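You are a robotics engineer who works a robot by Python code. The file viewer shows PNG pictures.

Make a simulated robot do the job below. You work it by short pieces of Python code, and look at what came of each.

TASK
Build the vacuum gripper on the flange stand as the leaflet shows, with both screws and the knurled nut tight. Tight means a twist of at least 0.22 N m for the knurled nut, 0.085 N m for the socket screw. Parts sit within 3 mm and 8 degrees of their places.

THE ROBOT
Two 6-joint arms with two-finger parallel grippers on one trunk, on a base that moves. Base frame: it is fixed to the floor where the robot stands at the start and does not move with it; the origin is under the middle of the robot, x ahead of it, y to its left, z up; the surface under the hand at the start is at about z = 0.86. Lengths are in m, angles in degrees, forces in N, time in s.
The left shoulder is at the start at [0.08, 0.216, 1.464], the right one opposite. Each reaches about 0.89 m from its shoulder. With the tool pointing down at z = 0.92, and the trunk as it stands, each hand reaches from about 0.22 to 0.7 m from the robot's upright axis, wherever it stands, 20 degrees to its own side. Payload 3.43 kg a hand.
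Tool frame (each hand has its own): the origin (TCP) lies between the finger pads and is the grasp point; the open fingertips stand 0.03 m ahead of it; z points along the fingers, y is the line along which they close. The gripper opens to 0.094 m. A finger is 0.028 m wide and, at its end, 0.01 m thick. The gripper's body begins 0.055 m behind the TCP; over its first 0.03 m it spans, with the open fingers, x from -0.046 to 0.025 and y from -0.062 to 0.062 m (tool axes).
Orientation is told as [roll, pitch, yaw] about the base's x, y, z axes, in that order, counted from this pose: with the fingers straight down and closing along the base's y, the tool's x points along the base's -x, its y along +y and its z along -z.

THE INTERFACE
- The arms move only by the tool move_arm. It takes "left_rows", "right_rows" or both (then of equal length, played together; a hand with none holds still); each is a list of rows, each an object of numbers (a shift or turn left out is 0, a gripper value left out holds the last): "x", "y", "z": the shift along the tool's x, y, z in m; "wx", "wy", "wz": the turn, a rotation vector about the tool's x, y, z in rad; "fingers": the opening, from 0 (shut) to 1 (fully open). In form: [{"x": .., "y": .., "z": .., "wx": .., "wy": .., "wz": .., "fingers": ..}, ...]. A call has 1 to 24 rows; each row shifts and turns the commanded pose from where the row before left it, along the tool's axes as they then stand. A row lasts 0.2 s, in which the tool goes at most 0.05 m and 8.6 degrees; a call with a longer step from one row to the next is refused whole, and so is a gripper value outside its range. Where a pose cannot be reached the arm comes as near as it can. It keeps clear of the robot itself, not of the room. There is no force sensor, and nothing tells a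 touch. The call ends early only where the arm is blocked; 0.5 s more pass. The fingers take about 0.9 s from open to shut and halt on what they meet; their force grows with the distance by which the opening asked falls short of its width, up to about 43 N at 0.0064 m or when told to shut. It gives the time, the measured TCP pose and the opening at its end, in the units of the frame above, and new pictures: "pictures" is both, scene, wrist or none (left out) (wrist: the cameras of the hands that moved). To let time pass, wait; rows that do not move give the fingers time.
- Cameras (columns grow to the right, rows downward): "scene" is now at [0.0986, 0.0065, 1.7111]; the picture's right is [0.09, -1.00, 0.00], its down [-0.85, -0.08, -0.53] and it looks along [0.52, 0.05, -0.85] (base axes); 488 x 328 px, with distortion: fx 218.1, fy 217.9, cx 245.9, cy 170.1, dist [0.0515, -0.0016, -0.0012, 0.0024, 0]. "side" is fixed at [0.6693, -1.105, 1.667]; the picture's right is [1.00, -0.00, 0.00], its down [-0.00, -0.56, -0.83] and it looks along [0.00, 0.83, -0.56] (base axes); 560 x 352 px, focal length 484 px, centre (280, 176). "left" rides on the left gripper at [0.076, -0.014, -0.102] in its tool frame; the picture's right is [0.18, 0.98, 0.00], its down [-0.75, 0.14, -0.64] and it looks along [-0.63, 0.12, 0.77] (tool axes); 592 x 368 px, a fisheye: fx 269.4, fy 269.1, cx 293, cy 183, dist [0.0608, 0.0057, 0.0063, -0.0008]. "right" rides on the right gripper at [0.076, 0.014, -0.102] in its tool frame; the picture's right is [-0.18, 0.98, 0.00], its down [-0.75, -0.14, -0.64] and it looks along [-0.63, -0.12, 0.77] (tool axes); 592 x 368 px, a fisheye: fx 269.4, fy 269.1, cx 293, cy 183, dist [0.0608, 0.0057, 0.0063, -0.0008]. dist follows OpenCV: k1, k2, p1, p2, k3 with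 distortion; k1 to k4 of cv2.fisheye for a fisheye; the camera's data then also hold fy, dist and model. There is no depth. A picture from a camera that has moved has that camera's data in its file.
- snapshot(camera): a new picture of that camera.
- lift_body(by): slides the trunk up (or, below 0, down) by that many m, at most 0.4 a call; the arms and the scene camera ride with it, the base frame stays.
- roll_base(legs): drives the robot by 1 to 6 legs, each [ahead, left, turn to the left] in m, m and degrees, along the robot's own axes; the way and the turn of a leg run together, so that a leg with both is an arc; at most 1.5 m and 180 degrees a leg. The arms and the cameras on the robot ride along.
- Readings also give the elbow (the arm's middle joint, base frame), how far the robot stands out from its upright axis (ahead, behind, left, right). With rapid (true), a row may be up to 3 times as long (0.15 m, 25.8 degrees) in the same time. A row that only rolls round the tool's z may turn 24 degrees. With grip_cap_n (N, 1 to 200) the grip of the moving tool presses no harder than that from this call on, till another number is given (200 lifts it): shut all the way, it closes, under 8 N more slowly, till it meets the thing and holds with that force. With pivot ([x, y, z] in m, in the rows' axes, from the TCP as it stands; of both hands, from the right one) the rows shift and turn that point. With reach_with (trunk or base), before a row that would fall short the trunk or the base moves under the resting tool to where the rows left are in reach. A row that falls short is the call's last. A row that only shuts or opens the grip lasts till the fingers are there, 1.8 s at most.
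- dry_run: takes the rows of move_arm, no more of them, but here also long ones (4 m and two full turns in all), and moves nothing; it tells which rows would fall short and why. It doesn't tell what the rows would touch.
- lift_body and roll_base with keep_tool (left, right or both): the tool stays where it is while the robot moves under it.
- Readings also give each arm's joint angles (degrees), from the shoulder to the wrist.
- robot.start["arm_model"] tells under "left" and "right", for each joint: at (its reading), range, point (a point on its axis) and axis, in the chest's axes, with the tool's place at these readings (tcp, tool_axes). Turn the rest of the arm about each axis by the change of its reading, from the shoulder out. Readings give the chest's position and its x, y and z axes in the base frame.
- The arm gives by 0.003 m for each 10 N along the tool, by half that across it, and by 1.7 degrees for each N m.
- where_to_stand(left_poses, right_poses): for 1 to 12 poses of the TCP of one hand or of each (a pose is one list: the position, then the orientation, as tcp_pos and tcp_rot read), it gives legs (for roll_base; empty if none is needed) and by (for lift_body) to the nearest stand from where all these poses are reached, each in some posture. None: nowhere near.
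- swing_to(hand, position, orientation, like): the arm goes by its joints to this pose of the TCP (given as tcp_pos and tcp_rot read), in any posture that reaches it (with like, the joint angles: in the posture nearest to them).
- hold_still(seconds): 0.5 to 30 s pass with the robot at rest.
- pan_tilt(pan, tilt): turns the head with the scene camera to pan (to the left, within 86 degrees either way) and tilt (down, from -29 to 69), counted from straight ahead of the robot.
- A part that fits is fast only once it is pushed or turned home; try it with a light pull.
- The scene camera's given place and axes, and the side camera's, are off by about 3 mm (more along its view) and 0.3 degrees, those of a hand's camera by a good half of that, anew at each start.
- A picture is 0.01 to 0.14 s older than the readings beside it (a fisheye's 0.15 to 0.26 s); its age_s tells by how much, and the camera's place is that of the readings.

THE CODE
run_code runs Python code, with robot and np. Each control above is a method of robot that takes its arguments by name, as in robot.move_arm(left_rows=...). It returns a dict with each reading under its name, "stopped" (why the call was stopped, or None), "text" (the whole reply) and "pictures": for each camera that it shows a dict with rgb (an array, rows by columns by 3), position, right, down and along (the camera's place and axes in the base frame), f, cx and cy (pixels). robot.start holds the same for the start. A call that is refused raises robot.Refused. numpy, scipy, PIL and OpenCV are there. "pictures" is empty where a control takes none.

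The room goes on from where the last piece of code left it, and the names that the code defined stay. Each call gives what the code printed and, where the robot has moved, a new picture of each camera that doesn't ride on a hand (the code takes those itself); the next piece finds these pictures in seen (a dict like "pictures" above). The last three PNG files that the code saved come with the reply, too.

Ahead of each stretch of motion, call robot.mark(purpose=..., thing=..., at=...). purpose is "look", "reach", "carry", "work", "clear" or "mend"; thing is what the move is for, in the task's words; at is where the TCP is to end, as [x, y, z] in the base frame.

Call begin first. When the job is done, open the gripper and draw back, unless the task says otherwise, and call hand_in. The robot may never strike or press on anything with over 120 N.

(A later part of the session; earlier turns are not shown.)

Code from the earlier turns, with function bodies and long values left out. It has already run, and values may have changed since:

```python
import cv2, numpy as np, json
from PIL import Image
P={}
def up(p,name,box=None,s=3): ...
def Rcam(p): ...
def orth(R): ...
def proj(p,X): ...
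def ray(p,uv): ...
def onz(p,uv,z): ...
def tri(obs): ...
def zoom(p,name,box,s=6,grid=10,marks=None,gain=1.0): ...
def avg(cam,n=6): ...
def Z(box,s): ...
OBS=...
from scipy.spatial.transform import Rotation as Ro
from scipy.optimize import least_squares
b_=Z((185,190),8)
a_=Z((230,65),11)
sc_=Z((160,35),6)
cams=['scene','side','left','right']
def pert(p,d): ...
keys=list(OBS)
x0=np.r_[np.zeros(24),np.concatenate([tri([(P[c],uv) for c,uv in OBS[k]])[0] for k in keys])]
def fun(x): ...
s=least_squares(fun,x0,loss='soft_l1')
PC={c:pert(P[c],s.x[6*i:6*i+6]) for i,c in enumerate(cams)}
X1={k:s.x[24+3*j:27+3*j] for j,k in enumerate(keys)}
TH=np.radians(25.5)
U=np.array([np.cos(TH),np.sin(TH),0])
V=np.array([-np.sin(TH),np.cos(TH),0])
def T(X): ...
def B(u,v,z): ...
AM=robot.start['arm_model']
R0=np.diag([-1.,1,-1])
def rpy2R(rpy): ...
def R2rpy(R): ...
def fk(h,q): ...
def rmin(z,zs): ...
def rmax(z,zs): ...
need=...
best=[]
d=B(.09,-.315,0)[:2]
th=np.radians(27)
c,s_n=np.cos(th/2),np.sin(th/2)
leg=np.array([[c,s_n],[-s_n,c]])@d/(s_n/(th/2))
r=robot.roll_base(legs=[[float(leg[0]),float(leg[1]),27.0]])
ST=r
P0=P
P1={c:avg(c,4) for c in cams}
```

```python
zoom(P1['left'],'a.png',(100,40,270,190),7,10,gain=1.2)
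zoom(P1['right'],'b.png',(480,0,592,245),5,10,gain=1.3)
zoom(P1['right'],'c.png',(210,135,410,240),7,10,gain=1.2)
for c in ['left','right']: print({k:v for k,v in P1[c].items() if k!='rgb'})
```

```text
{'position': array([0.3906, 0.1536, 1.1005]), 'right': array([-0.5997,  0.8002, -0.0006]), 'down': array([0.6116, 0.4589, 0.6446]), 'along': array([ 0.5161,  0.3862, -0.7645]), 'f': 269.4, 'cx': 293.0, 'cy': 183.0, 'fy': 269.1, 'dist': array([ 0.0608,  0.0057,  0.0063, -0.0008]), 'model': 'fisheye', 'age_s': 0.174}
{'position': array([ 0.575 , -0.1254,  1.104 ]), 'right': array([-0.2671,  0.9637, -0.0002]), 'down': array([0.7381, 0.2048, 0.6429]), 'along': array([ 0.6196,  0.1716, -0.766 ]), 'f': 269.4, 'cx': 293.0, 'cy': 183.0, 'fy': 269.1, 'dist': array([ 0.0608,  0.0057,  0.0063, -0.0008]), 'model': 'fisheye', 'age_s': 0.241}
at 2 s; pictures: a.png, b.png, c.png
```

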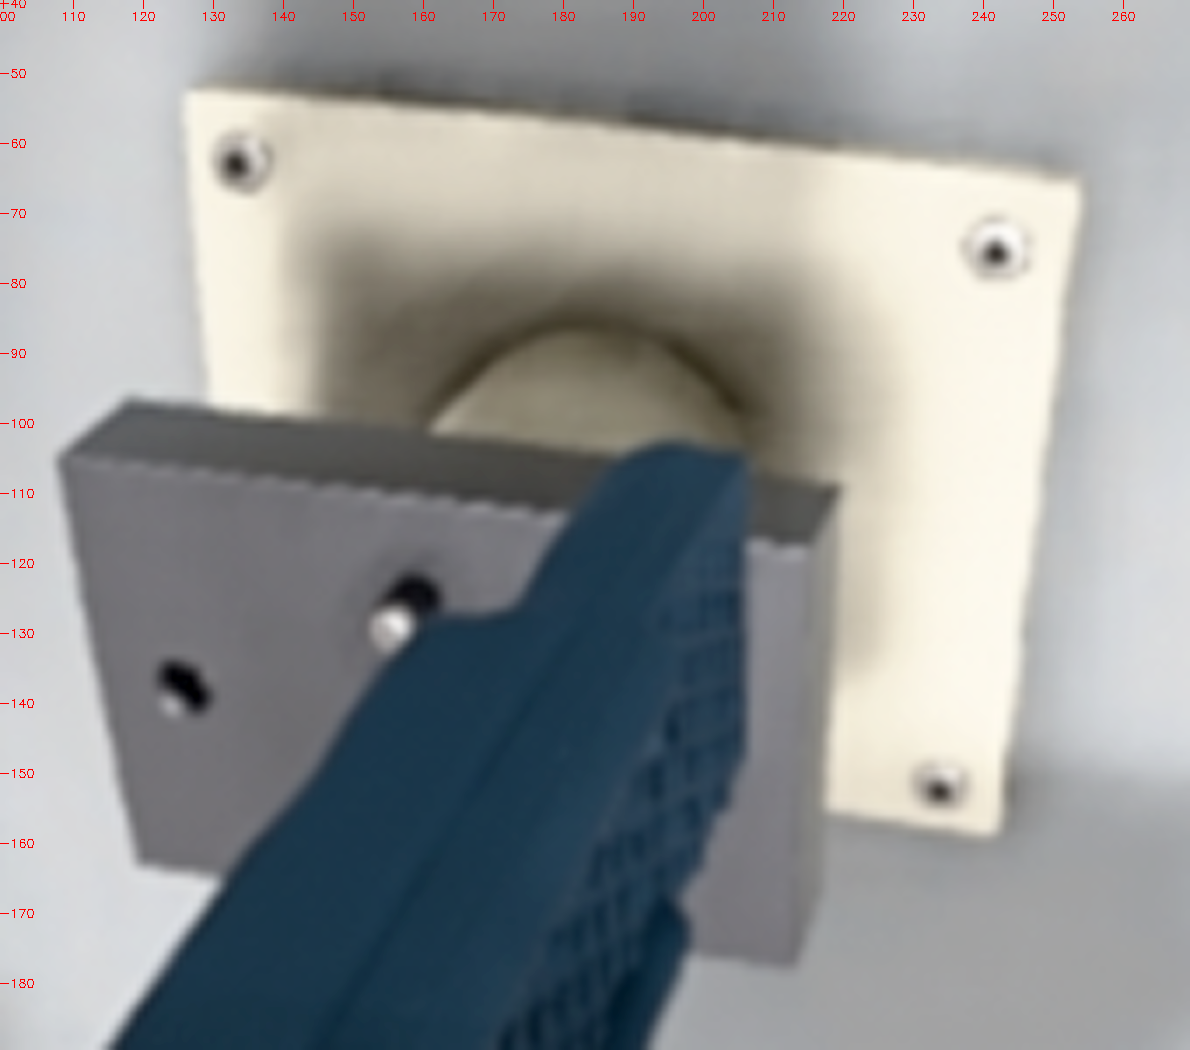

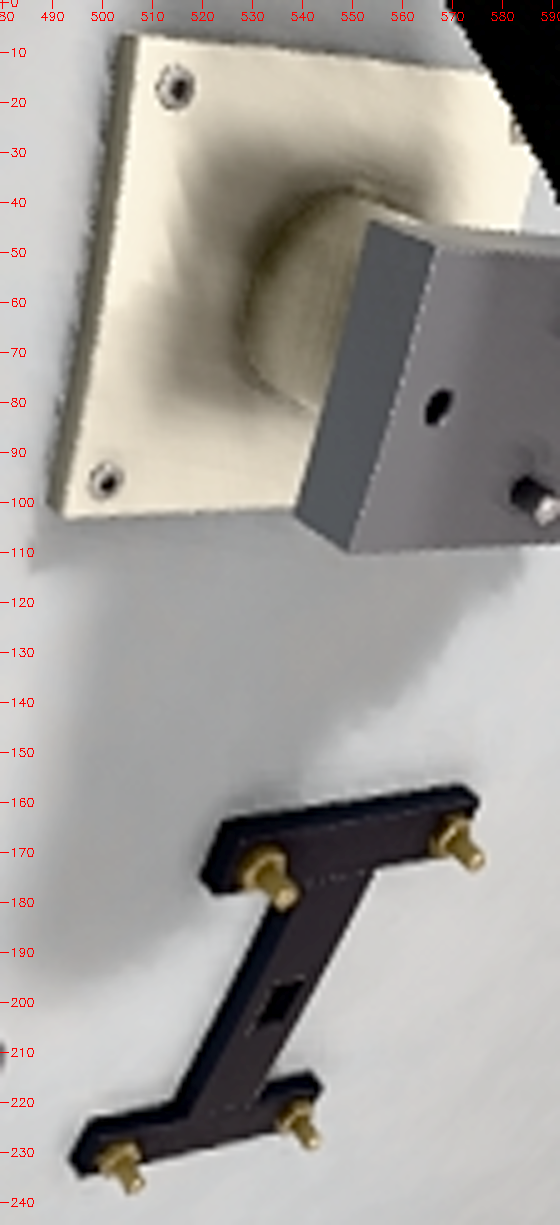

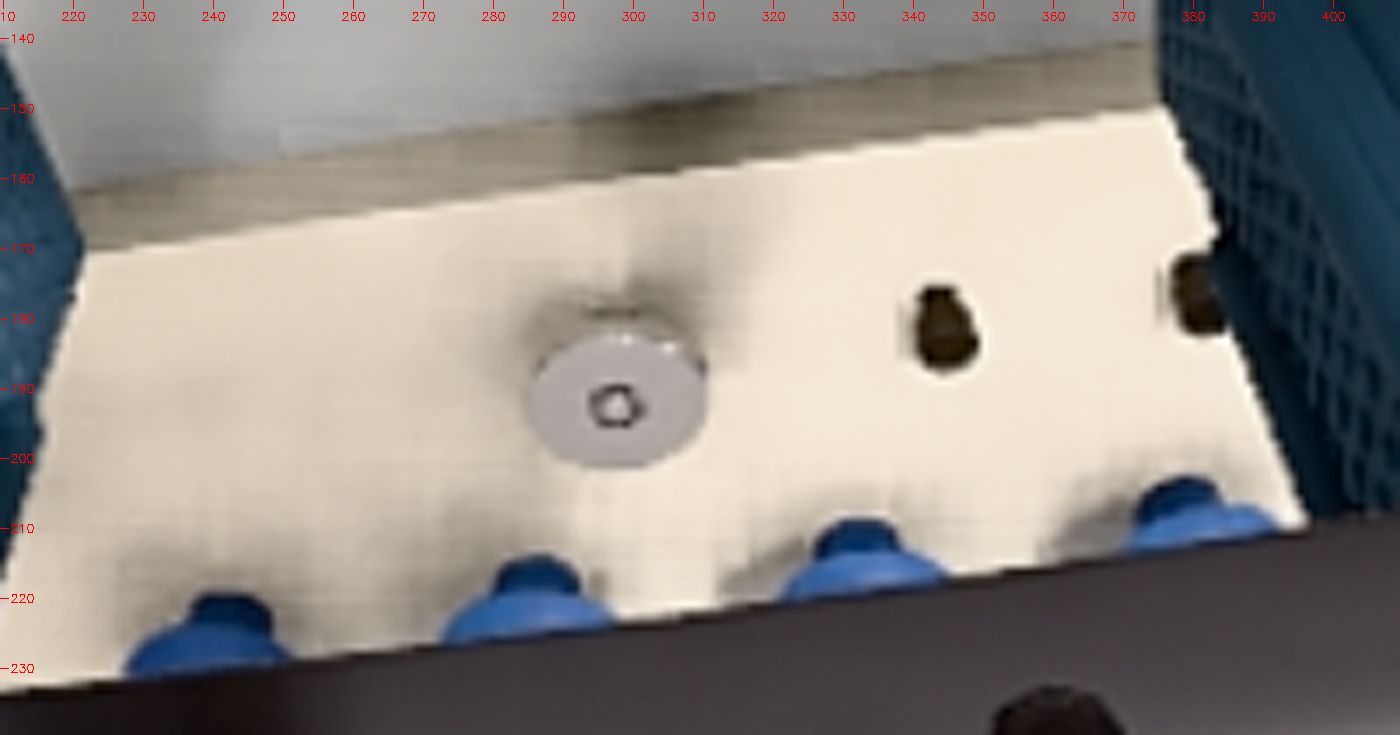

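```python
zoom(P1['left'],'a.png',(0,135,110,240),10,10,gain=1.1)
zoom(P1['right'],'b.png',(0,25,110,160),8,10,gain=1.5)
def rect(p,O,ex,ey,w,h,res):
    xs=np.arange(0,w,res); ys=np.arange(0,h,res); gx,gy=np.meshgrid(xs,ys)
    X=np.array(O)+gx.reshape(-1,1)*np.array(ex)+gy.reshape(-1,1)*np.array(ey)
    uv=proj(p,X).reshape(len(ys),len(xs),2).astype(np.float32)
    return cv2.remap(p['rgb'],uv[...,0],uv[...,1],cv2.INTER_CUBIC)
lf=Z((320,75),7); l3=Z((220,40),12)
LC=[tri([(PC['side'],lf(*a)),(PC['scene'],l3(*b))])[0] for a,b in [((373,43),(68,385)),((1255,487),(1052,72)),((42,692),(257,1152)),((782,1268),(1100,832))]]
print([T(x) for x in LC])
ex=LC[1]-LC[0]; w=np.linalg.norm(ex); ex/=w; ey=LC[2]-LC[0]; h=np.linalg.norm(ey); ey/=h
im=rect(PC['side'],LC[0],ex,ey,w,h,0.00025); Image.fromarray(im).save('c.png')
```

```text
[array([ 0.9238, -0.2431,  1.1285]), array([ 0.9696, -0.6595,  1.1282]), array([ 0.7778, -0.2572,  0.8666]), array([ 0.8219, -0.6761,  0.8677])]
at 2 s; pictures: a.png, b.png, c.png
```

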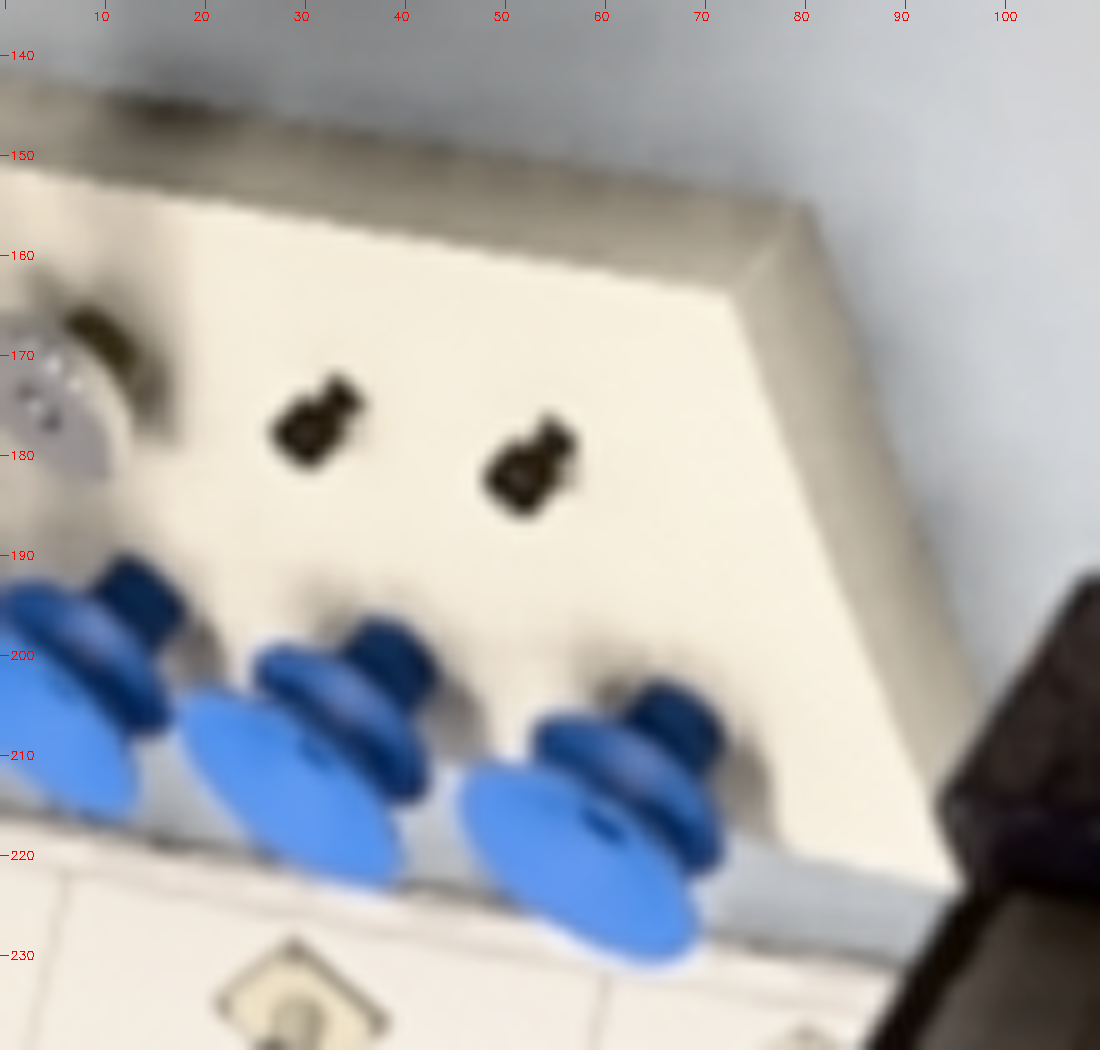

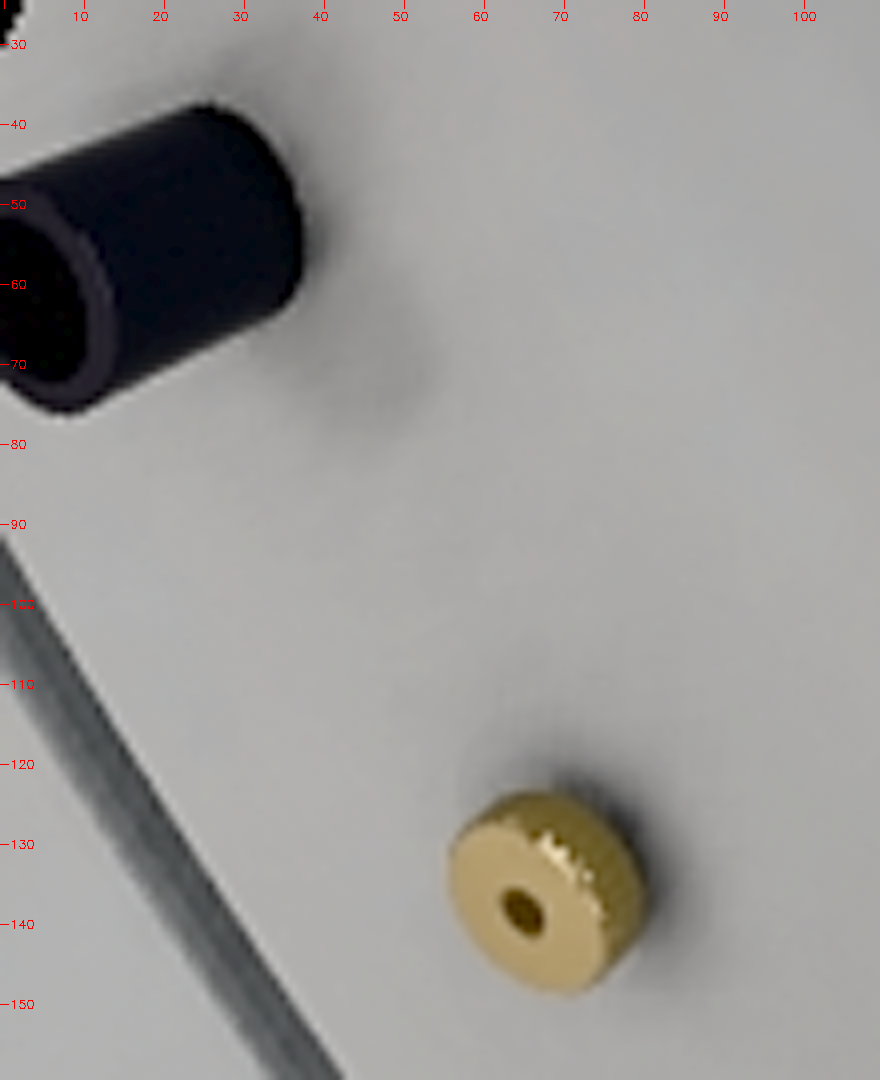

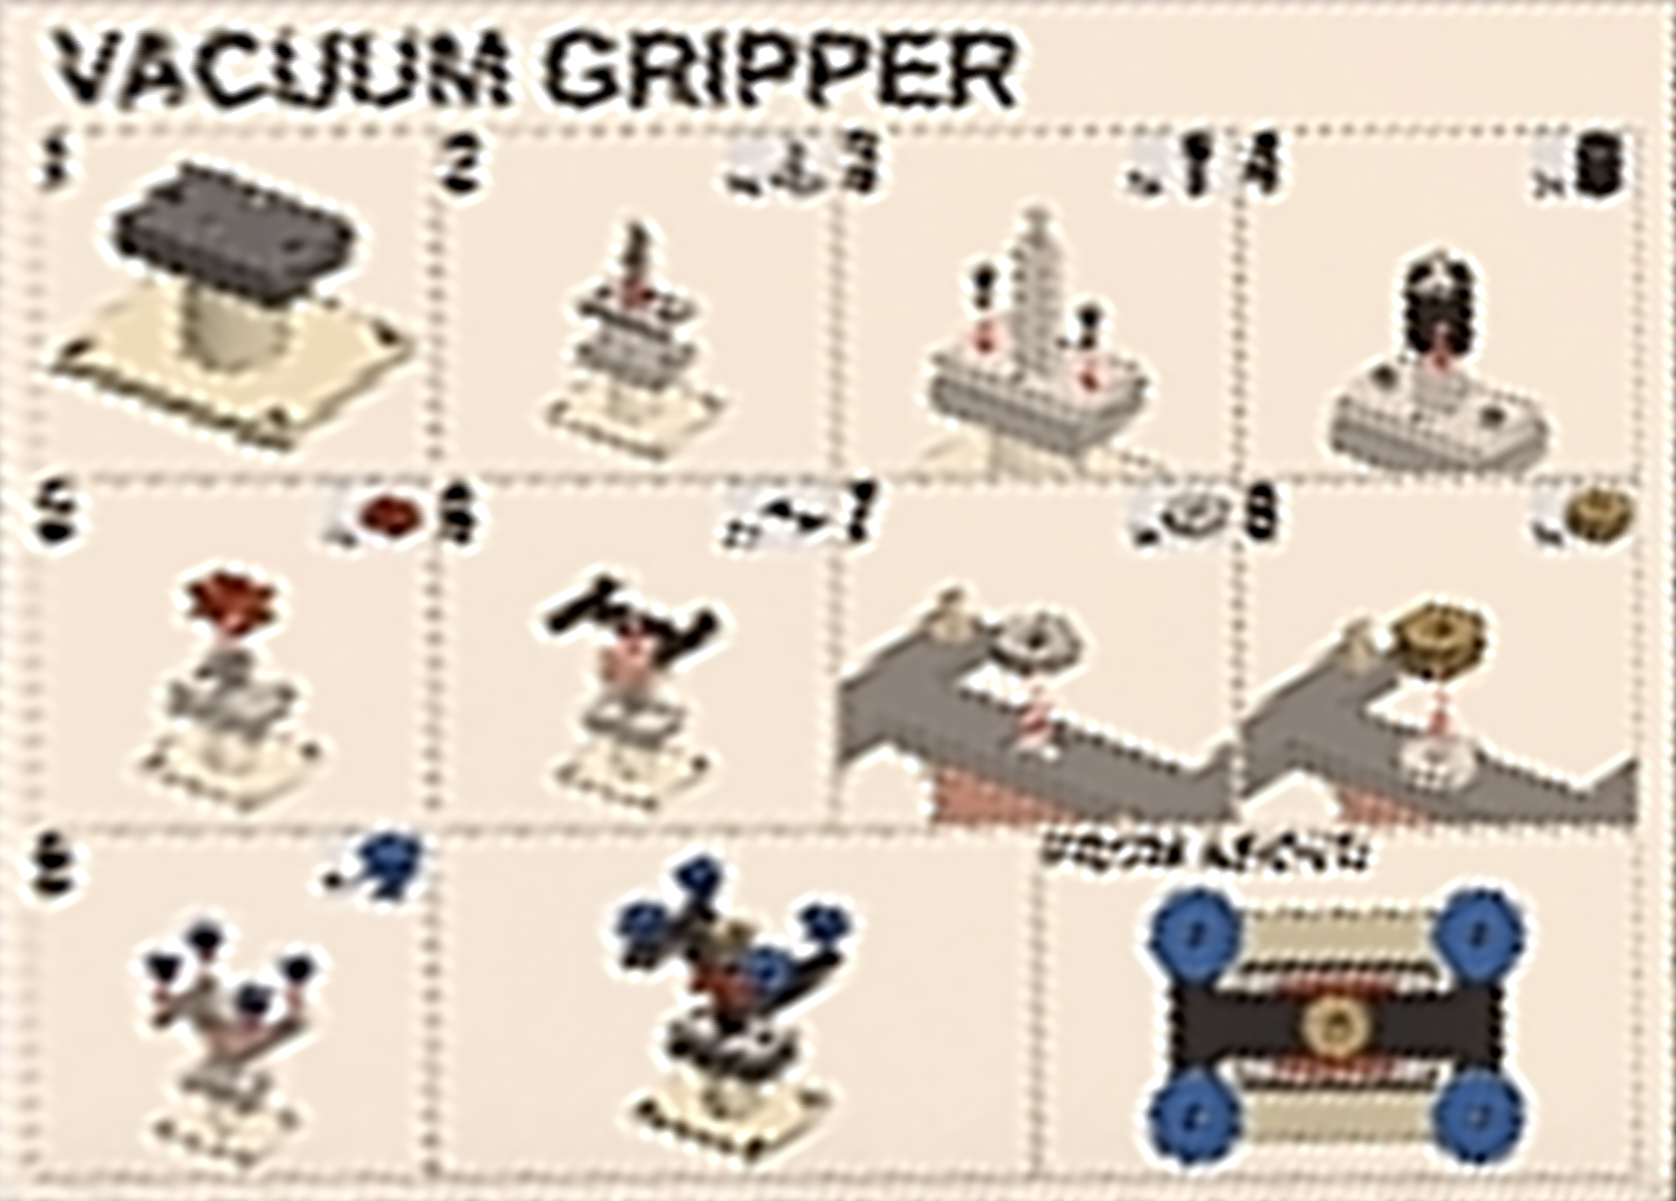

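```python
VIEWS={}; 
for c in cams: VIEWS[c+'0']=(c,P0[c]); VIEWS[c+'1']=(c,P1[c])
OB={k:[(c+'0',uv) for c,uv in o] for k,o in OBS.items()}
def add(v,box,s,d):
    z=Z(box,s)
    for k,xy in d.items():
        OB.setdefault(k,[]); OB[k]=[o for o in OB[k] if o[0]!=v]+[(v,z(*xy))]
add('left1',(100,40),7,dict(bNR=(236,163),bNL=(996,252),bFL=(940,790),tNR=(57,457),tNL=(808,549),tFL=(795,968),tFR=(137,864),hR=(182,690),pinN=(392,627)))
add('right1',(480,0),5,dict(bNR=(178,89),bFR=(108,483),tNR=(437,251),tFR=(350,552),hR=(438,407),pinF=(545,510),HNR=(287,894),HNL=(477,859),HFR=(133,1184),HFL=(312,1139),Hc=(281,1002)))
add('side0',(205,100),11,dict(bFR=(526,797)))
add('right1',(210,135),7,dict(wash=(617,405),scr2=(946,345)))
add('left1',(0,135),10,dict(scr1=(518,483),scr2=(303,438),trayNL=(728,293),cup1=(580,865),cup2=(292,790)))
add('right1',(0,25),8,dict(nut=(522,912)))
MOUNT={c:np.zeros(6) for c in cams}
def pertc(p,d):
    # d in the camera's own axes
    q=dict(p); R=orth(Rcam(p)); q['position']=p['position']+R.T@d[:3]
    q['right'],q['down'],q['along']=Ro.from_rotvec(d[3:]).as_matrix().T@R; return q
def BA(sig_view=(0.0002,0.03),verbose=True,extra=None):
    keys=[k for k in OB if len(OB[k])>1]; vs=sorted({v for k in keys for v,_ in OB[k]})
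    nv=len(vs); o1=24; o2=24+6*nv
    x0=np.r_[np.concatenate([MOUNT[c] for c in cams]),np.zeros(6*nv),np.concatenate([tri([(VIEWS[v][1],uv) for v,uv in OB[k]])[0] for k in keys])]
    idx={v:([j for j,k in enumerate(keys) for vv,uv in OB[k] if vv==v],np.array([uv for k in keys for vv,uv in OB[k] if vv==v])) for v in vs}
    def fun(x,det=False):
        r=[]; M={c:x[6*i:6*i+6] for i,c in enumerate(cams)}; X=x[o2:].reshape(-1,3); D={}
        for i,c in enumerate(cams):
            f=1 if i<2 else .6
            r+=[M[c][:3]/(.003*f),M[c][3:]/(np.radians(.3)*f)]
        for i,v in enumerate(vs):
            c,p=VIEWS[v]; d=x[o1+6*i:o1+6*i+6]; k=0.01 if c=='side' else 1
            r+=[d[:3]/(k*sig_view[0]),d[3:]/np.radians(k*sig_view[1])]
            e=proj(pertc(p,M[c]+d),X[idx[v][0]])-idx[v][1]; D[v]=e
            e=e.ravel()/.35; r.append(np.sign(e)*np.sqrt(8*(np.sqrt(1+e*e/4)-1)))
        if extra: r.append(extra(M,dict(zip(keys,X))))
        return D if det else np.concatenate(r)
    s=least_squares(fun,x0,x_scale=1e-3)
    cov=np.linalg.inv(s.jac.T@s.jac); sd=np.sqrt(np.diag(cov))
    for i,c in enumerate(cams):
        MOUNT[c]=s.x[6*i:6*i+6]
        if verbose: print(c,np.round(MOUNT[c][:3]*1000,2),np.round(np.degrees(MOUNT[c][3:]),3),'sd',np.round(sd[6*i:6*i+3]*1000,2),np.round(np.degrees(sd[6*i+3:6*i+6]),2))
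    D=fun(s.x,True)
    for i,v in enumerate(vs):
        bad=[(keys[j],np.round(e,1).tolist()) for j,e in zip(idx[v][0],D[v]) if np.linalg.norm(e)>.8]
        if verbose: print(v,'rms %.2f'%np.sqrt(np.mean(D[v]**2)),np.round(s.x[o1+6*i:o1+6*i+3]*1000,2),np.round(np.degrees(s.x[o1+6*i+3:o1+6*i+6]),3),bad)
    return dict(zip(keys,s.x[o2:].reshape(-1,3)))
def cal(p,c): return pertc(p,MOUNT[c])
X1=BA(sig_view=(0.0005,0.08))
for k in X1: print(k,X1[k],T(X1[k]))
```

```text
scene [ 0.05  3.49 -4.25] [-0.094 -0.243  0.103] sd [2.33 2.41 2.19] [0.16 0.15 0.14]
side [ 1.02 -1.93  4.09] [-0.114 -0.116  0.191] sd [2.43 2.41 2.66] [0.1  0.1  0.14]
left [-1.14 -1.13  1.32] [-0.05   0.067  0.104] sd [1.05 1.2  1.23] [0.13 0.13 0.11]
right [-1.62 -0.23 -1.94] [0.029 0.012 0.008] sd [1.13 1.14 1.16] [0.13 0.12 0.11]
left0 rms 0.15 [0.27 0.05 0.32] [-0.022  0.086 -0.03 ] []
left1 rms 0.16 [-0.36 -0.13 -0.22] [ 0.012 -0.073  0.05 ] []
right0 rms 0.13 [-0.03 -0.01 -0.56] [-0.01   0.035  0.004] []
right1 rms 0.15 [-0.1  -0.01  0.41] [ 0.015 -0.033 -0.003] []
scene0 rms 0.29 [ 0.    0.1  -0.12] [-0.007 -0.017  0.007] [('HNR', [-0.3, -0.9]), ('HFR', [-0.2, -0.9])]
side0 rms 0.20 [ 0. -0.  0.] [-0. -0.  0.] []
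bNR [0.5166 0.0677 0.8726] [ 0.4954 -0.1613  0.8726]
bNL [0.4736 0.1594 0.8726] [ 0.4961 -0.06    0.8726]
tNR [0.5252 0.0814 0.9321] [ 0.5091 -0.1526  0.9321]
tNL [0.4892 0.1577 0.9319] [ 0.5094 -0.0683  0.9319]
tFL [0.5387 0.1809 0.932 ] [ 0.5641 -0.0687  0.932 ]
tFR [0.5744 0.1039 0.9324] [ 0.5632 -0.1535  0.9324]
hR [0.5451 0.1029 0.9324] [ 0.5363 -0.1418  0.9324]
hL [0.5193 0.1587 0.9323] [ 0.5371 -0.0803  0.9323]
pinN [0.5177 0.1243 0.939 ] [ 0.5208 -0.1107  0.939 ]
pinF [0.5468 0.1392 0.9378] [ 0.5534 -0.1097  0.9378]
HNR [0.6558 0.2338 0.8858] [ 0.6926 -0.0713  0.8858]
HNL [0.622  0.3059 0.8857] [0.6931 0.0083 0.8857]
HFR [0.7686 0.2874 0.8848] [ 0.8175 -0.0715  0.8848]
HFL [0.7333 0.3579 0.8856] [0.8159 0.0074 0.8856]
Hc [0.6946 0.2959 0.8728] [ 0.7543 -0.032   0.8728]
pNL [0.4669 0.3585 0.8706] [0.5757 0.1226 0.8706]
pNR [0.5369 0.3134 0.8719] [0.6195 0.0517 0.8719]
pFR [0.5627 0.353  0.8707] [0.6598 0.0764 0.8707]
phL [0.487  0.3711 0.8746] [0.5993 0.1253 0.8746]
phR [0.5397 0.3386 0.8731] [0.6329 0.0732 0.8731]
scr1 [0.7153 0.0082 0.8928] [ 0.6492 -0.3005  0.8928]
scr2 [ 0.7325 -0.0278  0.8929] [ 0.6491 -0.3404  0.8929]
wash [ 0.7537 -0.0729  0.8962] [ 0.6489 -0.3903  0.8962]
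cup1 [0.7643 0.0302 0.9113] [ 0.7028 -0.3018  0.9113]
cup2 [ 0.7872 -0.0203  0.9116] [ 0.7018 -0.3572  0.9116]
cup3 [ 0.811  -0.0716  0.9112] [ 0.7011 -0.4138  0.9112]
cup4 [ 0.8352 -0.1228  0.9115] [ 0.701  -0.4704  0.9115]
keyhold [ 0.7998 -0.1732  0.9113] [ 0.6473 -0.5007  0.9113]
keyL [ 0.7843 -0.1411  0.991 ] [ 0.6472 -0.465   0.991 ]
keyR [ 0.8116 -0.2074  0.995 ] [ 0.6432 -0.5366  0.995 ]
trayNL [0.6721 0.031  0.8817] [ 0.62   -0.2613  0.8817]
trayNR [ 0.7898 -0.2223  0.8823] [ 0.6171 -0.5407  0.8823]
rNR [ 0.4673 -0.114   0.8884] [ 0.3727 -0.304   0.8884]
rNL [ 0.4557 -0.078   0.885 ] [ 0.3778 -0.2666  0.885 ]
rFL [ 0.5035 -0.0601  0.8855] [ 0.4286 -0.271   0.8855]
rFR [ 0.516  -0.0968  0.8872] [ 0.4241 -0.3095  0.8872]
nut [ 0.7635 -0.3535  0.878 ] [ 0.537  -0.6478  0.878 ]
slv [ 0.6676 -0.4004  0.8965] [ 0.4302 -0.6489  0.8965]
bFR [0.5901 0.1011 0.8735] [ 0.5761 -0.1628  0.8735]
at 2 s; pictures: none, as the robot has not moved
```

```python
from scipy.interpolate import CubicSpline, PchipInterpolator
from scipy.spatial.transform import Slerp
CMD={h:(np.array(ST[h+'_tcp_pos']),rpy2R(ST[h+'_tcp_rot'])) for h in ('left','right')}
FING={'left':1.0,'right':1.0}
LOG=[]
def Ry(yaw,pitch=0,roll=0): return rpy2R([roll,pitch,yaw])
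def path(h,pts,R=None,f=None,n=None,vmax=0.04,wmax=7.5,rspan=(0,1),fspan=(0,1),ease=True):
    p0,Rs=CMD[h]; pts=np.vstack([p0]+[np.array(p,float) for p in pts]); R=Rs if R is None else R
    seg=np.linalg.norm(np.diff(pts,axis=0),axis=1); L=seg.sum()
    if L>1e-6:
        s=np.r_[0,np.cumsum(np.maximum(seg,1e-7))]; s/=s[-1]
        sp=PchipInterpolator(s,pts) if len(pts)>2 else (lambda t:pts[0]+t*(pts[1]-pts[0]))
    else: sp=lambda t:pts[0]
    rv=Ro.from_matrix(Rs.T@R).as_rotvec()
    def build(n):
        t=np.arange(1,n+1)/n
        if ease and n>2: t=0.35*t+0.65*(t*t*(3-2*t))
        out=[]
        for x in t:
            a=np.clip((x-rspan[0])/(rspan[1]-rspan[0]),0,1); b=np.clip((x-fspan[0])/(fspan[1]-fspan[0]),0,1)
            out.append((np.array(sp(x)),Rs@Ro.from_rotvec(rv*a).as_matrix(),None if f is None else FING[h]+(f-FING[h])*b))
        return out
    if n: return build(n)
    for n in range(1,200):
        o=build(n); pp,RR=p0,Rs; ok=True
        for p,Rn,_ in o:
            if np.linalg.norm(p-pp)>vmax or np.degrees(Ro.from_matrix(RR.T@Rn).magnitude())>wmax: ok=False;break
            pp,RR=p,Rn
        if ok: return o
def torows(h,poses):
    pp,RR=CMD[h]; rows=[]
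    for p,R,f in poses:
        d=RR.T@(p-pp); w=Ro.from_matrix(RR.T@R).as_rotvec()
        row=dict(zip(['x','y','z','wx','wy','wz'],[float(round(a,7)) for a in np.r_[d,w]]))
        if f is not None: row['fingers']=float(np.clip(f,0,1))
        rows.append(row); pp,RR=p,R
    return rows
def yawof(R): return R2rpy(R)[2]
def rep(r,hs):
    for h in hs:
        p=np.array(r[h+'_tcp_pos']); e=Ro.from_matrix(rpy2R(r[h+'_tcp_rot'])@CMD[h][1].T).as_rotvec(degrees=True)
        print(h,'T',T(p),'rot',r[h+'_tcp_rot'],'gap',r[h+'_finger_gap'],'err mm',np.round(T(p-CMD[h][0])*1000,1),'deg',np.round(e,1),'q',r[h+'_joint angles'])
    print('t',r['time'],'stopped',r['stopped'],'trunk',r['trunk travel left (down, up)'])
def run(left=None,right=None,quiet=False,**kw):
    global ST
    A={h:list(v) for h,v in (('left',left),('right',right)) if v}
    n=max(len(v) for v in A.values())
    for h in A: A[h]+=[(A[h][-1][0],A[h][-1][1],None)]*(n-len(A[h]))
    for i in range(0,n,24):
        args={h+'_rows':torows(h,A[h][i:i+24]) for h in A}
        r=robot.move_arm(**args,**kw); ST=r
        for h in A:
            CMD[h]=A[h][i:i+24][-1][:2]
            for _,_,f in A[h][i:i+24]:
                if f is not None: FING[h]=f
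        LOG.append((dict(CMD),{k:v for k,v in r.items() if k!='pictures'}))
        if r['stopped']: print('STOPPED',r['text']); break
    if not quiet: rep(r,A)
    return r
def dry(left=None,right=None):
    A={h:v for h,v in (('left',left),('right',right)) if v}
    print(robot.dry_run(**{h+'_rows':torows(h,v)[:24] for h,v in A.items()})['text'])
def mark(purpose,thing,at): robot.mark(purpose=purpose,thing=thing,at=[float(round(x,4)) for x in at])
def grip(h,f,**kw): return run(**{h:[(CMD[h][0],CMD[h][1],f)]},**kw)
pc=(X1['phL']+X1['phR'])/2
print(pc,[ (z,proj(cal(P0['side'],'side'),[pc[0],pc[1],z])[0]) for z in (.93,.94,.95,.96)])
pl=path('left',[np.r_[pc[:2],0.995]],Ry(58),f=0.55)
print(len(pl)); dry(left=pl)
mark('reach','adapter plate with post',np.r_[pc[:2],0.925])
r=run(left=pl); print(r['text'])
L2=avg('left',4); VIEWS['left2']=('left',L2)
up(L2,'left.png',None,2)
zoom(L2,'a.png',(230,80,370,235),8,10)
```

```text
[0.5134 0.3548 0.8738] [(0.93, array([231.88 , 116.306])), (0.94, array([231.7018, 113.6109])), (0.95, array([231.5224, 110.897 ])), (0.96, array([231.3417, 108.1643]))]
6
every row is in reach
left T [0.6174 0.0953 0.9949] rot [0.2, 0.1, 57.7] gap 0.0518 err mm [ 1.3 -4.  -0.1] deg [ 0.   0.2 -0.3] q [22.5, 23.5, 0.0, 82.8, -0.1, -106.5, 9.2]
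t 4.2 stopped None trunk [-0.795, 0.045]
time: 4.2
left_tcp_pos: [0.5162, 0.3518, 0.9949]
left_tcp_rot: [0.2, 0.1, 57.7]
left_finger_gap: 0.0518
left_joint angles: [22.5, 23.5, 0.0, 82.8, -0.1, -106.5, 9.2]
left_elbow: [0.3084, 0.1157, 1.1461]
right_tcp_pos: [0.651, -0.1067, 0.9997]
right_tcp_rot: [0.0, 0.0, 26.2]
right_finger_gap: 0.094
right_joint angles: [-21.6, 9.8, 0.0, 103.6, 0.0, -113.4, 21.6]
right_elbow: [0.4472, -0.3316, 1.1087]
left joints allow a turn about the tool's z of: [180.0, -160.0]
trunk travel left (down, up): [-0.795, 0.045]
robot x, y, heading: [0.2148, -0.2453, 26.1]
stands out: [0.586, 0.407, 0.459, 0.327]
chest position: [0.2139, -0.248, 1.463]
chest axes: [[0.8978, 0.4405, 0.0001], [-0.4405, 0.8978, 0.0001], [0.0, -0.0002, 1.0]]
head pan, tilt: [5.4, 58.3]
at 4 s; pictures: scene, side, left.png, a.png
```

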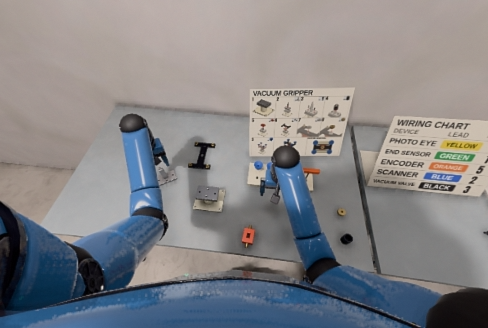

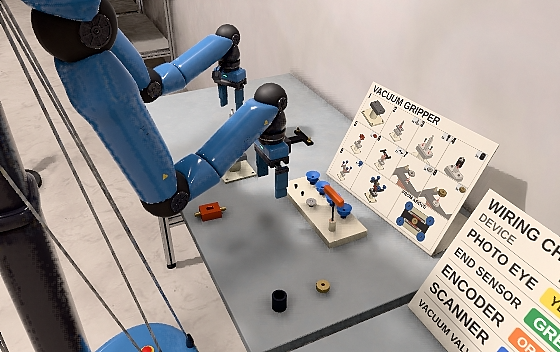

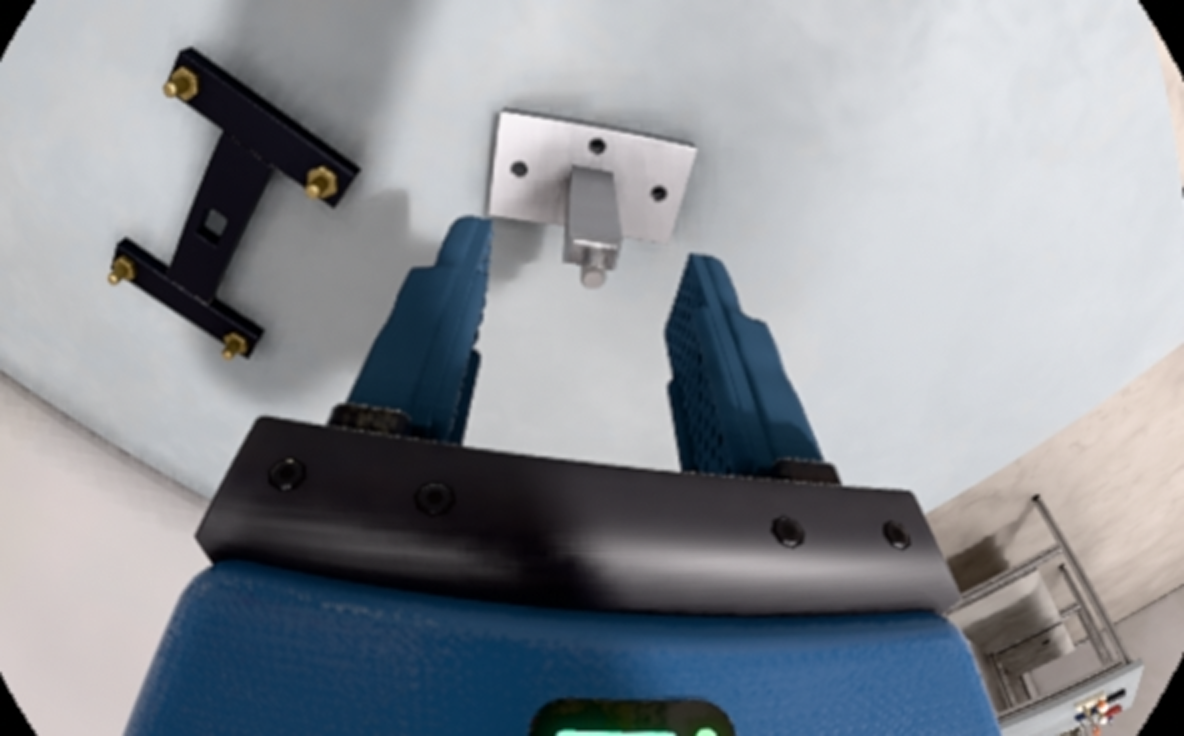

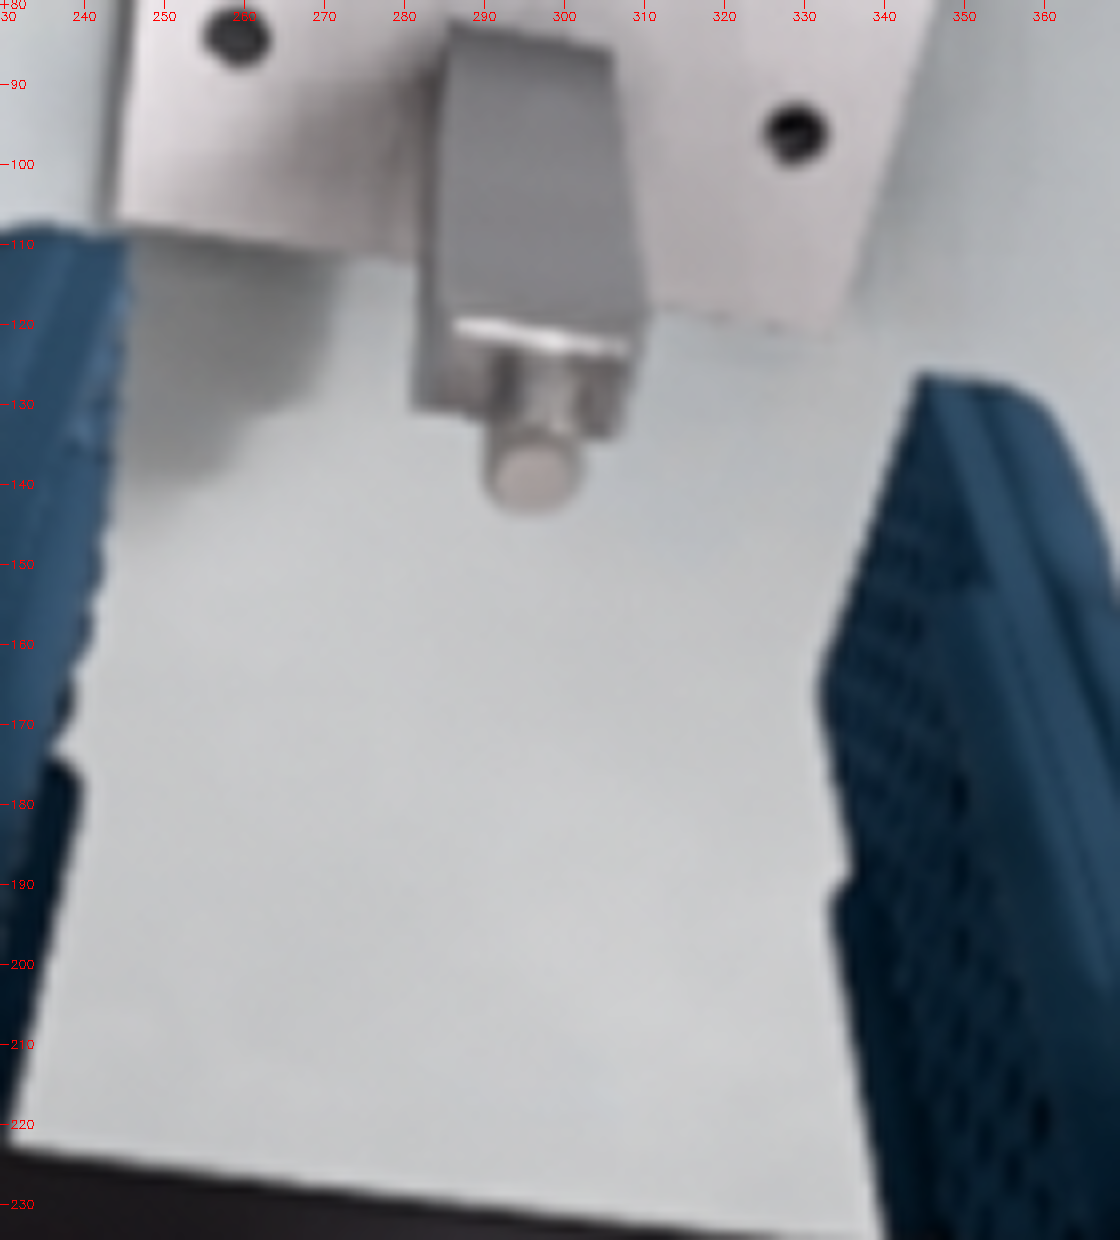

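```python
R2=avg('right',4); VIEWS['right2']=('right',R2)
for h,p in (('left',L2),('right',R2)):
    Rt=rpy2R(ST[h+'_tcp_rot']); print(h,Rt.T@(p['position']-ST[h+'_tcp_pos']),'\n',orth(Rcam(p))@Rt, p['position'])
for h in ('left','right'):
    Rt=rpy2R(robot.start[h+'_tcp_rot']); p=P0[h]; print(h,Rt.T@(p['position']-robot.start[h+'_tcp_pos']),'\n',orth(Rcam(p))@Rt)
zoom(L2,'a.png',(235,45,360,150),10,10)
zoom(L2,'b.png',(45,15,190,185),7,10,gain=1.6)
print(np.abs(R2['rgb'].astype(int)-P1['right']['rgb']).mean())
for box in [(500,5,530,30),(280,175,315,205),(55,120,85,152)]:
    a=cv2.cvtColor(P1['right']['rgb'],cv2.COLOR_RGB2GRAY).astype(np.float32); b=cv2.cvtColor(R2['rgb'],cv2.COLOR_RGB2GRAY).astype(np.float32)
    w=np.eye(2,3,dtype=np.float32); _,w=cv2.findTransformECC(a[box[1]:box[3],box[0]:box[2]],b[box[1]:box[3],box[0]:box[2]],w,cv2.MOTION_TRANSLATION,(3,100,1e-6),None,1); print(w[:,2])
for k in ['bNR','wash','nut']: print(proj(R2,X1[k])-proj(P1['right'],X1[k]))
```

```text
left [ 0.0749 -0.0139 -0.1029] 
 [[ 0.1896  0.9819  0.0007]
 [-0.7526  0.1458 -0.6422]
 [-0.6306  0.1212  0.7666]] [0.4883 0.281  1.0979]
right [ 0.0757  0.0142 -0.1028] 
 [[-0.1854  0.9827  0.0001]
 [-0.7536 -0.1421 -0.6418]
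 [-0.6306 -0.1191  0.7669]] [ 0.5768 -0.1274  1.1025]
left [ 0.0758 -0.015  -0.1037] 
 [[ 0.1826  0.9832  0.0003]
 [-0.7535  0.1401 -0.6423]
 [-0.6316  0.117   0.7664]]
right [ 0.0759  0.0154 -0.1037] 
 [[-0.1845  0.9828 -0.0005]
 [-0.7526 -0.1416 -0.6431]
 [-0.6321 -0.1183  0.7658]]
6.143986547688994
[-0.4421  0.4225]
[-0.3476  0.3006]
[0.0906 0.3347]
[[3.1137 0.0043]]
[[2.2666 0.4913]]
[[ 0.1474 -0.0686]]
at 4 s; pictures: a.png, b.png
```

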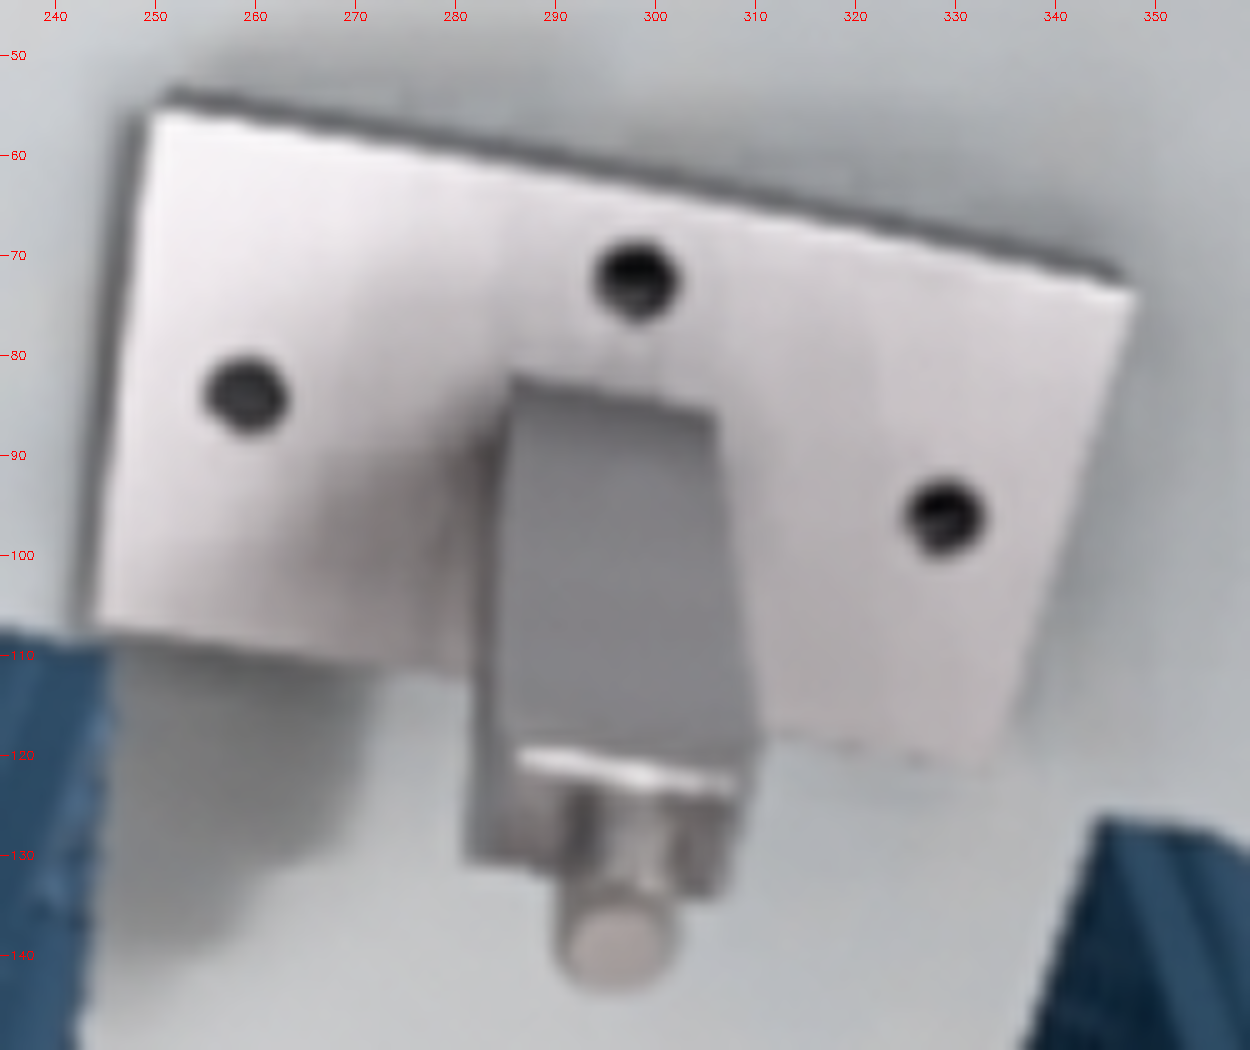

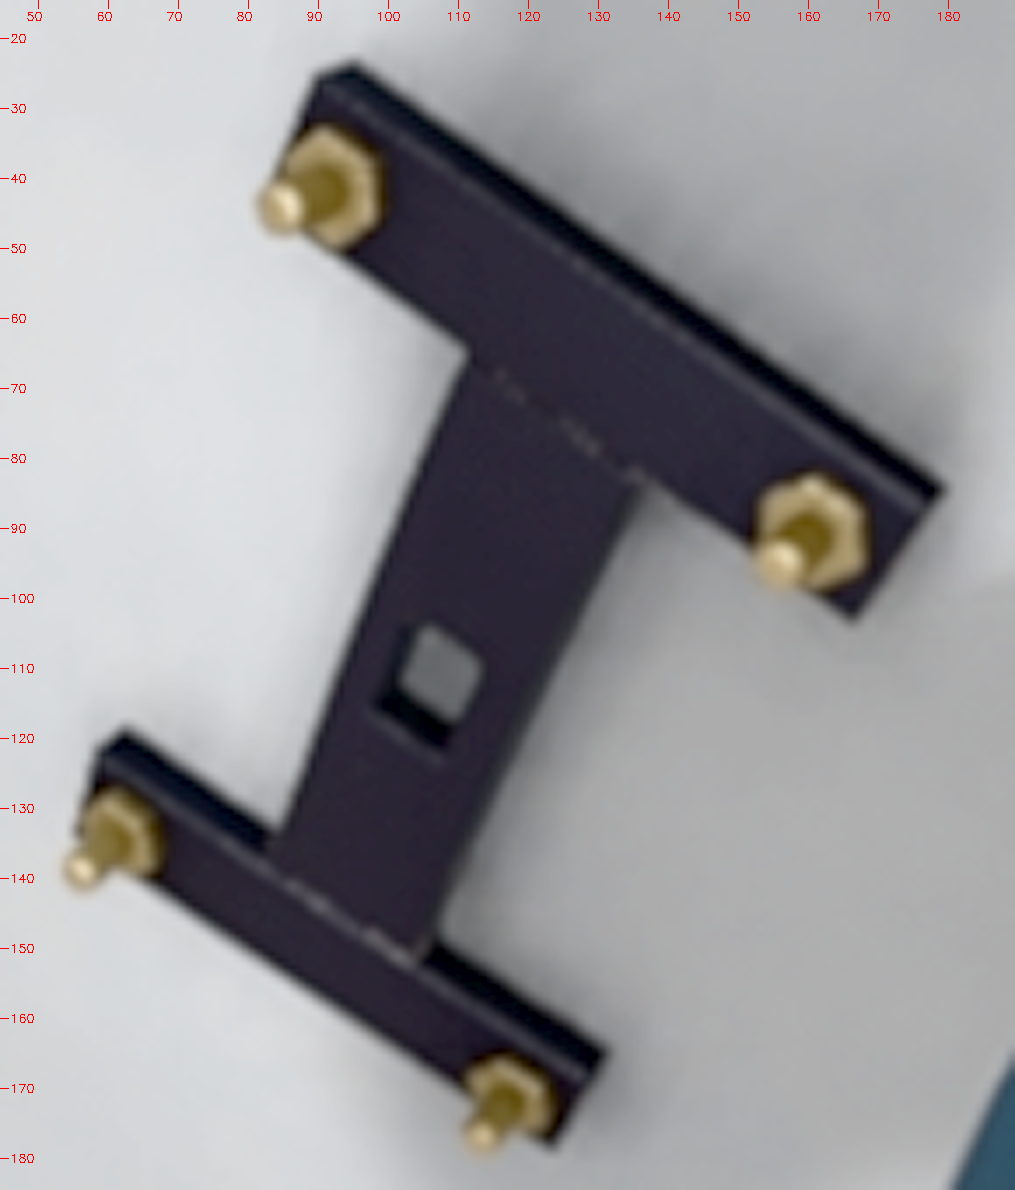

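```python
add('left2',(235,45),10,dict(pNR=(149,110),pNL=(1138,293),pFL=(990,768),pFR=(92,624),phR=(247,396),phL=(945,519),phN=(637,281),stud=(619,940)))
add('left0',(280,130),10,dict(phN=(427,433)))
add('side0',(205,100),11,dict(stud=(298,105),pFL=(255,287)))
add('left2',(45,15),7,dict(HNR=(281,209),HNL=(781,563),HFR=(83,871),HFL=(483,1136),Hc=(427,693)))
X1=BA(sig_view=(0.0009,0.13))
for k in ['pNR','pNL','pFL','pFR','phR','phL','phN','stud','hR','hL','pinN','pinF']: print(k,X1[k],T(X1[k]))
q=cal(L2,'left'); z=Z((235,45),10)
pts=onz(q,[z(*a) for a in [(149,110),(1138,293),(990,768),(92,624),(247,396),(945,519),(637,281)]],0.872)
print(pts); pc=pts[4:6].mean(0); d=pts[5]-pts[4]; print('centre',pc,pts[:4].mean(0),'yaw',np.degrees(np.arctan2(d[1],d[0]))-90,np.linalg.norm(d))
d=pts[1]-pts[0]; print(np.degrees(np.arctan2(d[1],d[0]))-90,np.linalg.norm(d),np.linalg.norm(pts[3]-pts[0]),np.linalg.norm(pts[6]-pc))
MP={'left':np.array([.0758,-.0143,-.1025]),'right':np.array([.0758,.0143,-.1025])}
def mountR(h):
    s=1 if h=='left' else -1
    return orth(np.array([[s*0.1850,0.9827,0],[-0.7532,s*0.1418,-0.6424],[-0.6314,s*0.1188,0.7664]]))
MR={h:mountR(h) for h in MP}
def toolfrom(p,h):
    Rt=orth(Rcam(p)).T@MR[h]; return p['position']-Rt@MP[h],Rt
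tp,tR=toolfrom(L2,'left'); print(tp,R2rpy(tR),ST['left_tcp_pos'],CMD['left'][0])
```

```text
scene [-0.29  3.42 -5.13] [-0.049 -0.278  0.123] sd [2.36 2.45 2.14] [0.18 0.17 0.16]
side [ 1.25 -1.41  2.53] [-0.076 -0.084  0.157] sd [2.42 2.41 2.68] [0.1  0.1  0.15]
left [ 0.78 -1.17  1.55] [-0.072  0.048  0.156] sd [1.03 1.18 1.2 ] [0.14 0.13 0.11]
right [-0.81  0.01 -1.4 ] [0.012 0.04  0.031] sd [1.2  1.19 1.2 ] [0.13 0.13 0.12]
left0 rms 0.14 [0.59 0.21 0.38] [-0.056  0.128 -0.067] []
left1 rms 0.16 [-0.81  0.74  0.22] [-0.052 -0.06   0.044] []
left2 rms 0.10 [ 0.41 -1.25 -0.21] [ 0.07  -0.043  0.105] []
right0 rms 0.15 [ 0.03 -0.28 -1.21] [0.006 0.043 0.   ] []
right1 rms 0.15 [-0.24  0.28  0.86] [ 0.    -0.022  0.016] []
scene0 rms 0.29 [-0.03  0.31 -0.46] [-0.009 -0.052  0.023] [('HNR', [-0.4, -0.9]), ('HFR', [-0.1, -0.9])]
side0 rms 0.20 [ 0. -0.  0.] [-0. -0.  0.] []
pNR [0.5376 0.3158 0.8712] [0.6212 0.0536 0.8712]
pNL [0.4667 0.3607 0.8708] [0.5765 0.1247 0.8708]
pFL [0.4922 0.3993 0.8722] [0.6162 0.1485 0.8722]
pFR [0.5631 0.3559 0.8704] [0.6614 0.0788 0.8704]
phR [0.5404 0.3413 0.8724] [0.6347 0.0754 0.8724]
phL [0.4885 0.3742 0.8726] [0.602  0.1275 0.8726]
phN [0.506  0.3445 0.8722] [0.6051 0.0931 0.8722]
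stud [0.5143 0.3577 0.956 ] [0.6182 0.1015 0.956 ]
hR [0.5459 0.1046 0.9317] [ 0.5377 -0.1406  0.9317]
hL [0.52   0.1606 0.9318] [ 0.5385 -0.0789  0.9318]
pinN [0.5184 0.1261 0.9384] [ 0.5222 -0.1094  0.9384]
pinF [0.5476 0.1411 0.9373] [ 0.555  -0.1084  0.9373]
[[0.5385 0.3169 0.872 ]
 [0.4675 0.3615 0.872 ]
 [0.493  0.4009 0.872 ]
 [0.5636 0.357  0.872 ]
 [0.5416 0.3429 0.872 ]
 [0.4895 0.3758 0.872 ]
 [0.507  0.3459 0.872 ]]
centre [0.5155 0.3594 0.872 ] [0.5156 0.3591 0.872 ] yaw 57.77255304256917 0.0616066982518671
57.841667598868526 0.08380388018367857 0.04731429868683489 0.015897192051449346
[0.516  0.3528 0.9953] [ 0.1584  0.1097 57.9661] [0.5162, 0.3518, 0.9949] [0.5134 0.3548 0.995 ]
at 4 s; pictures: none, as the robot has not moved
```

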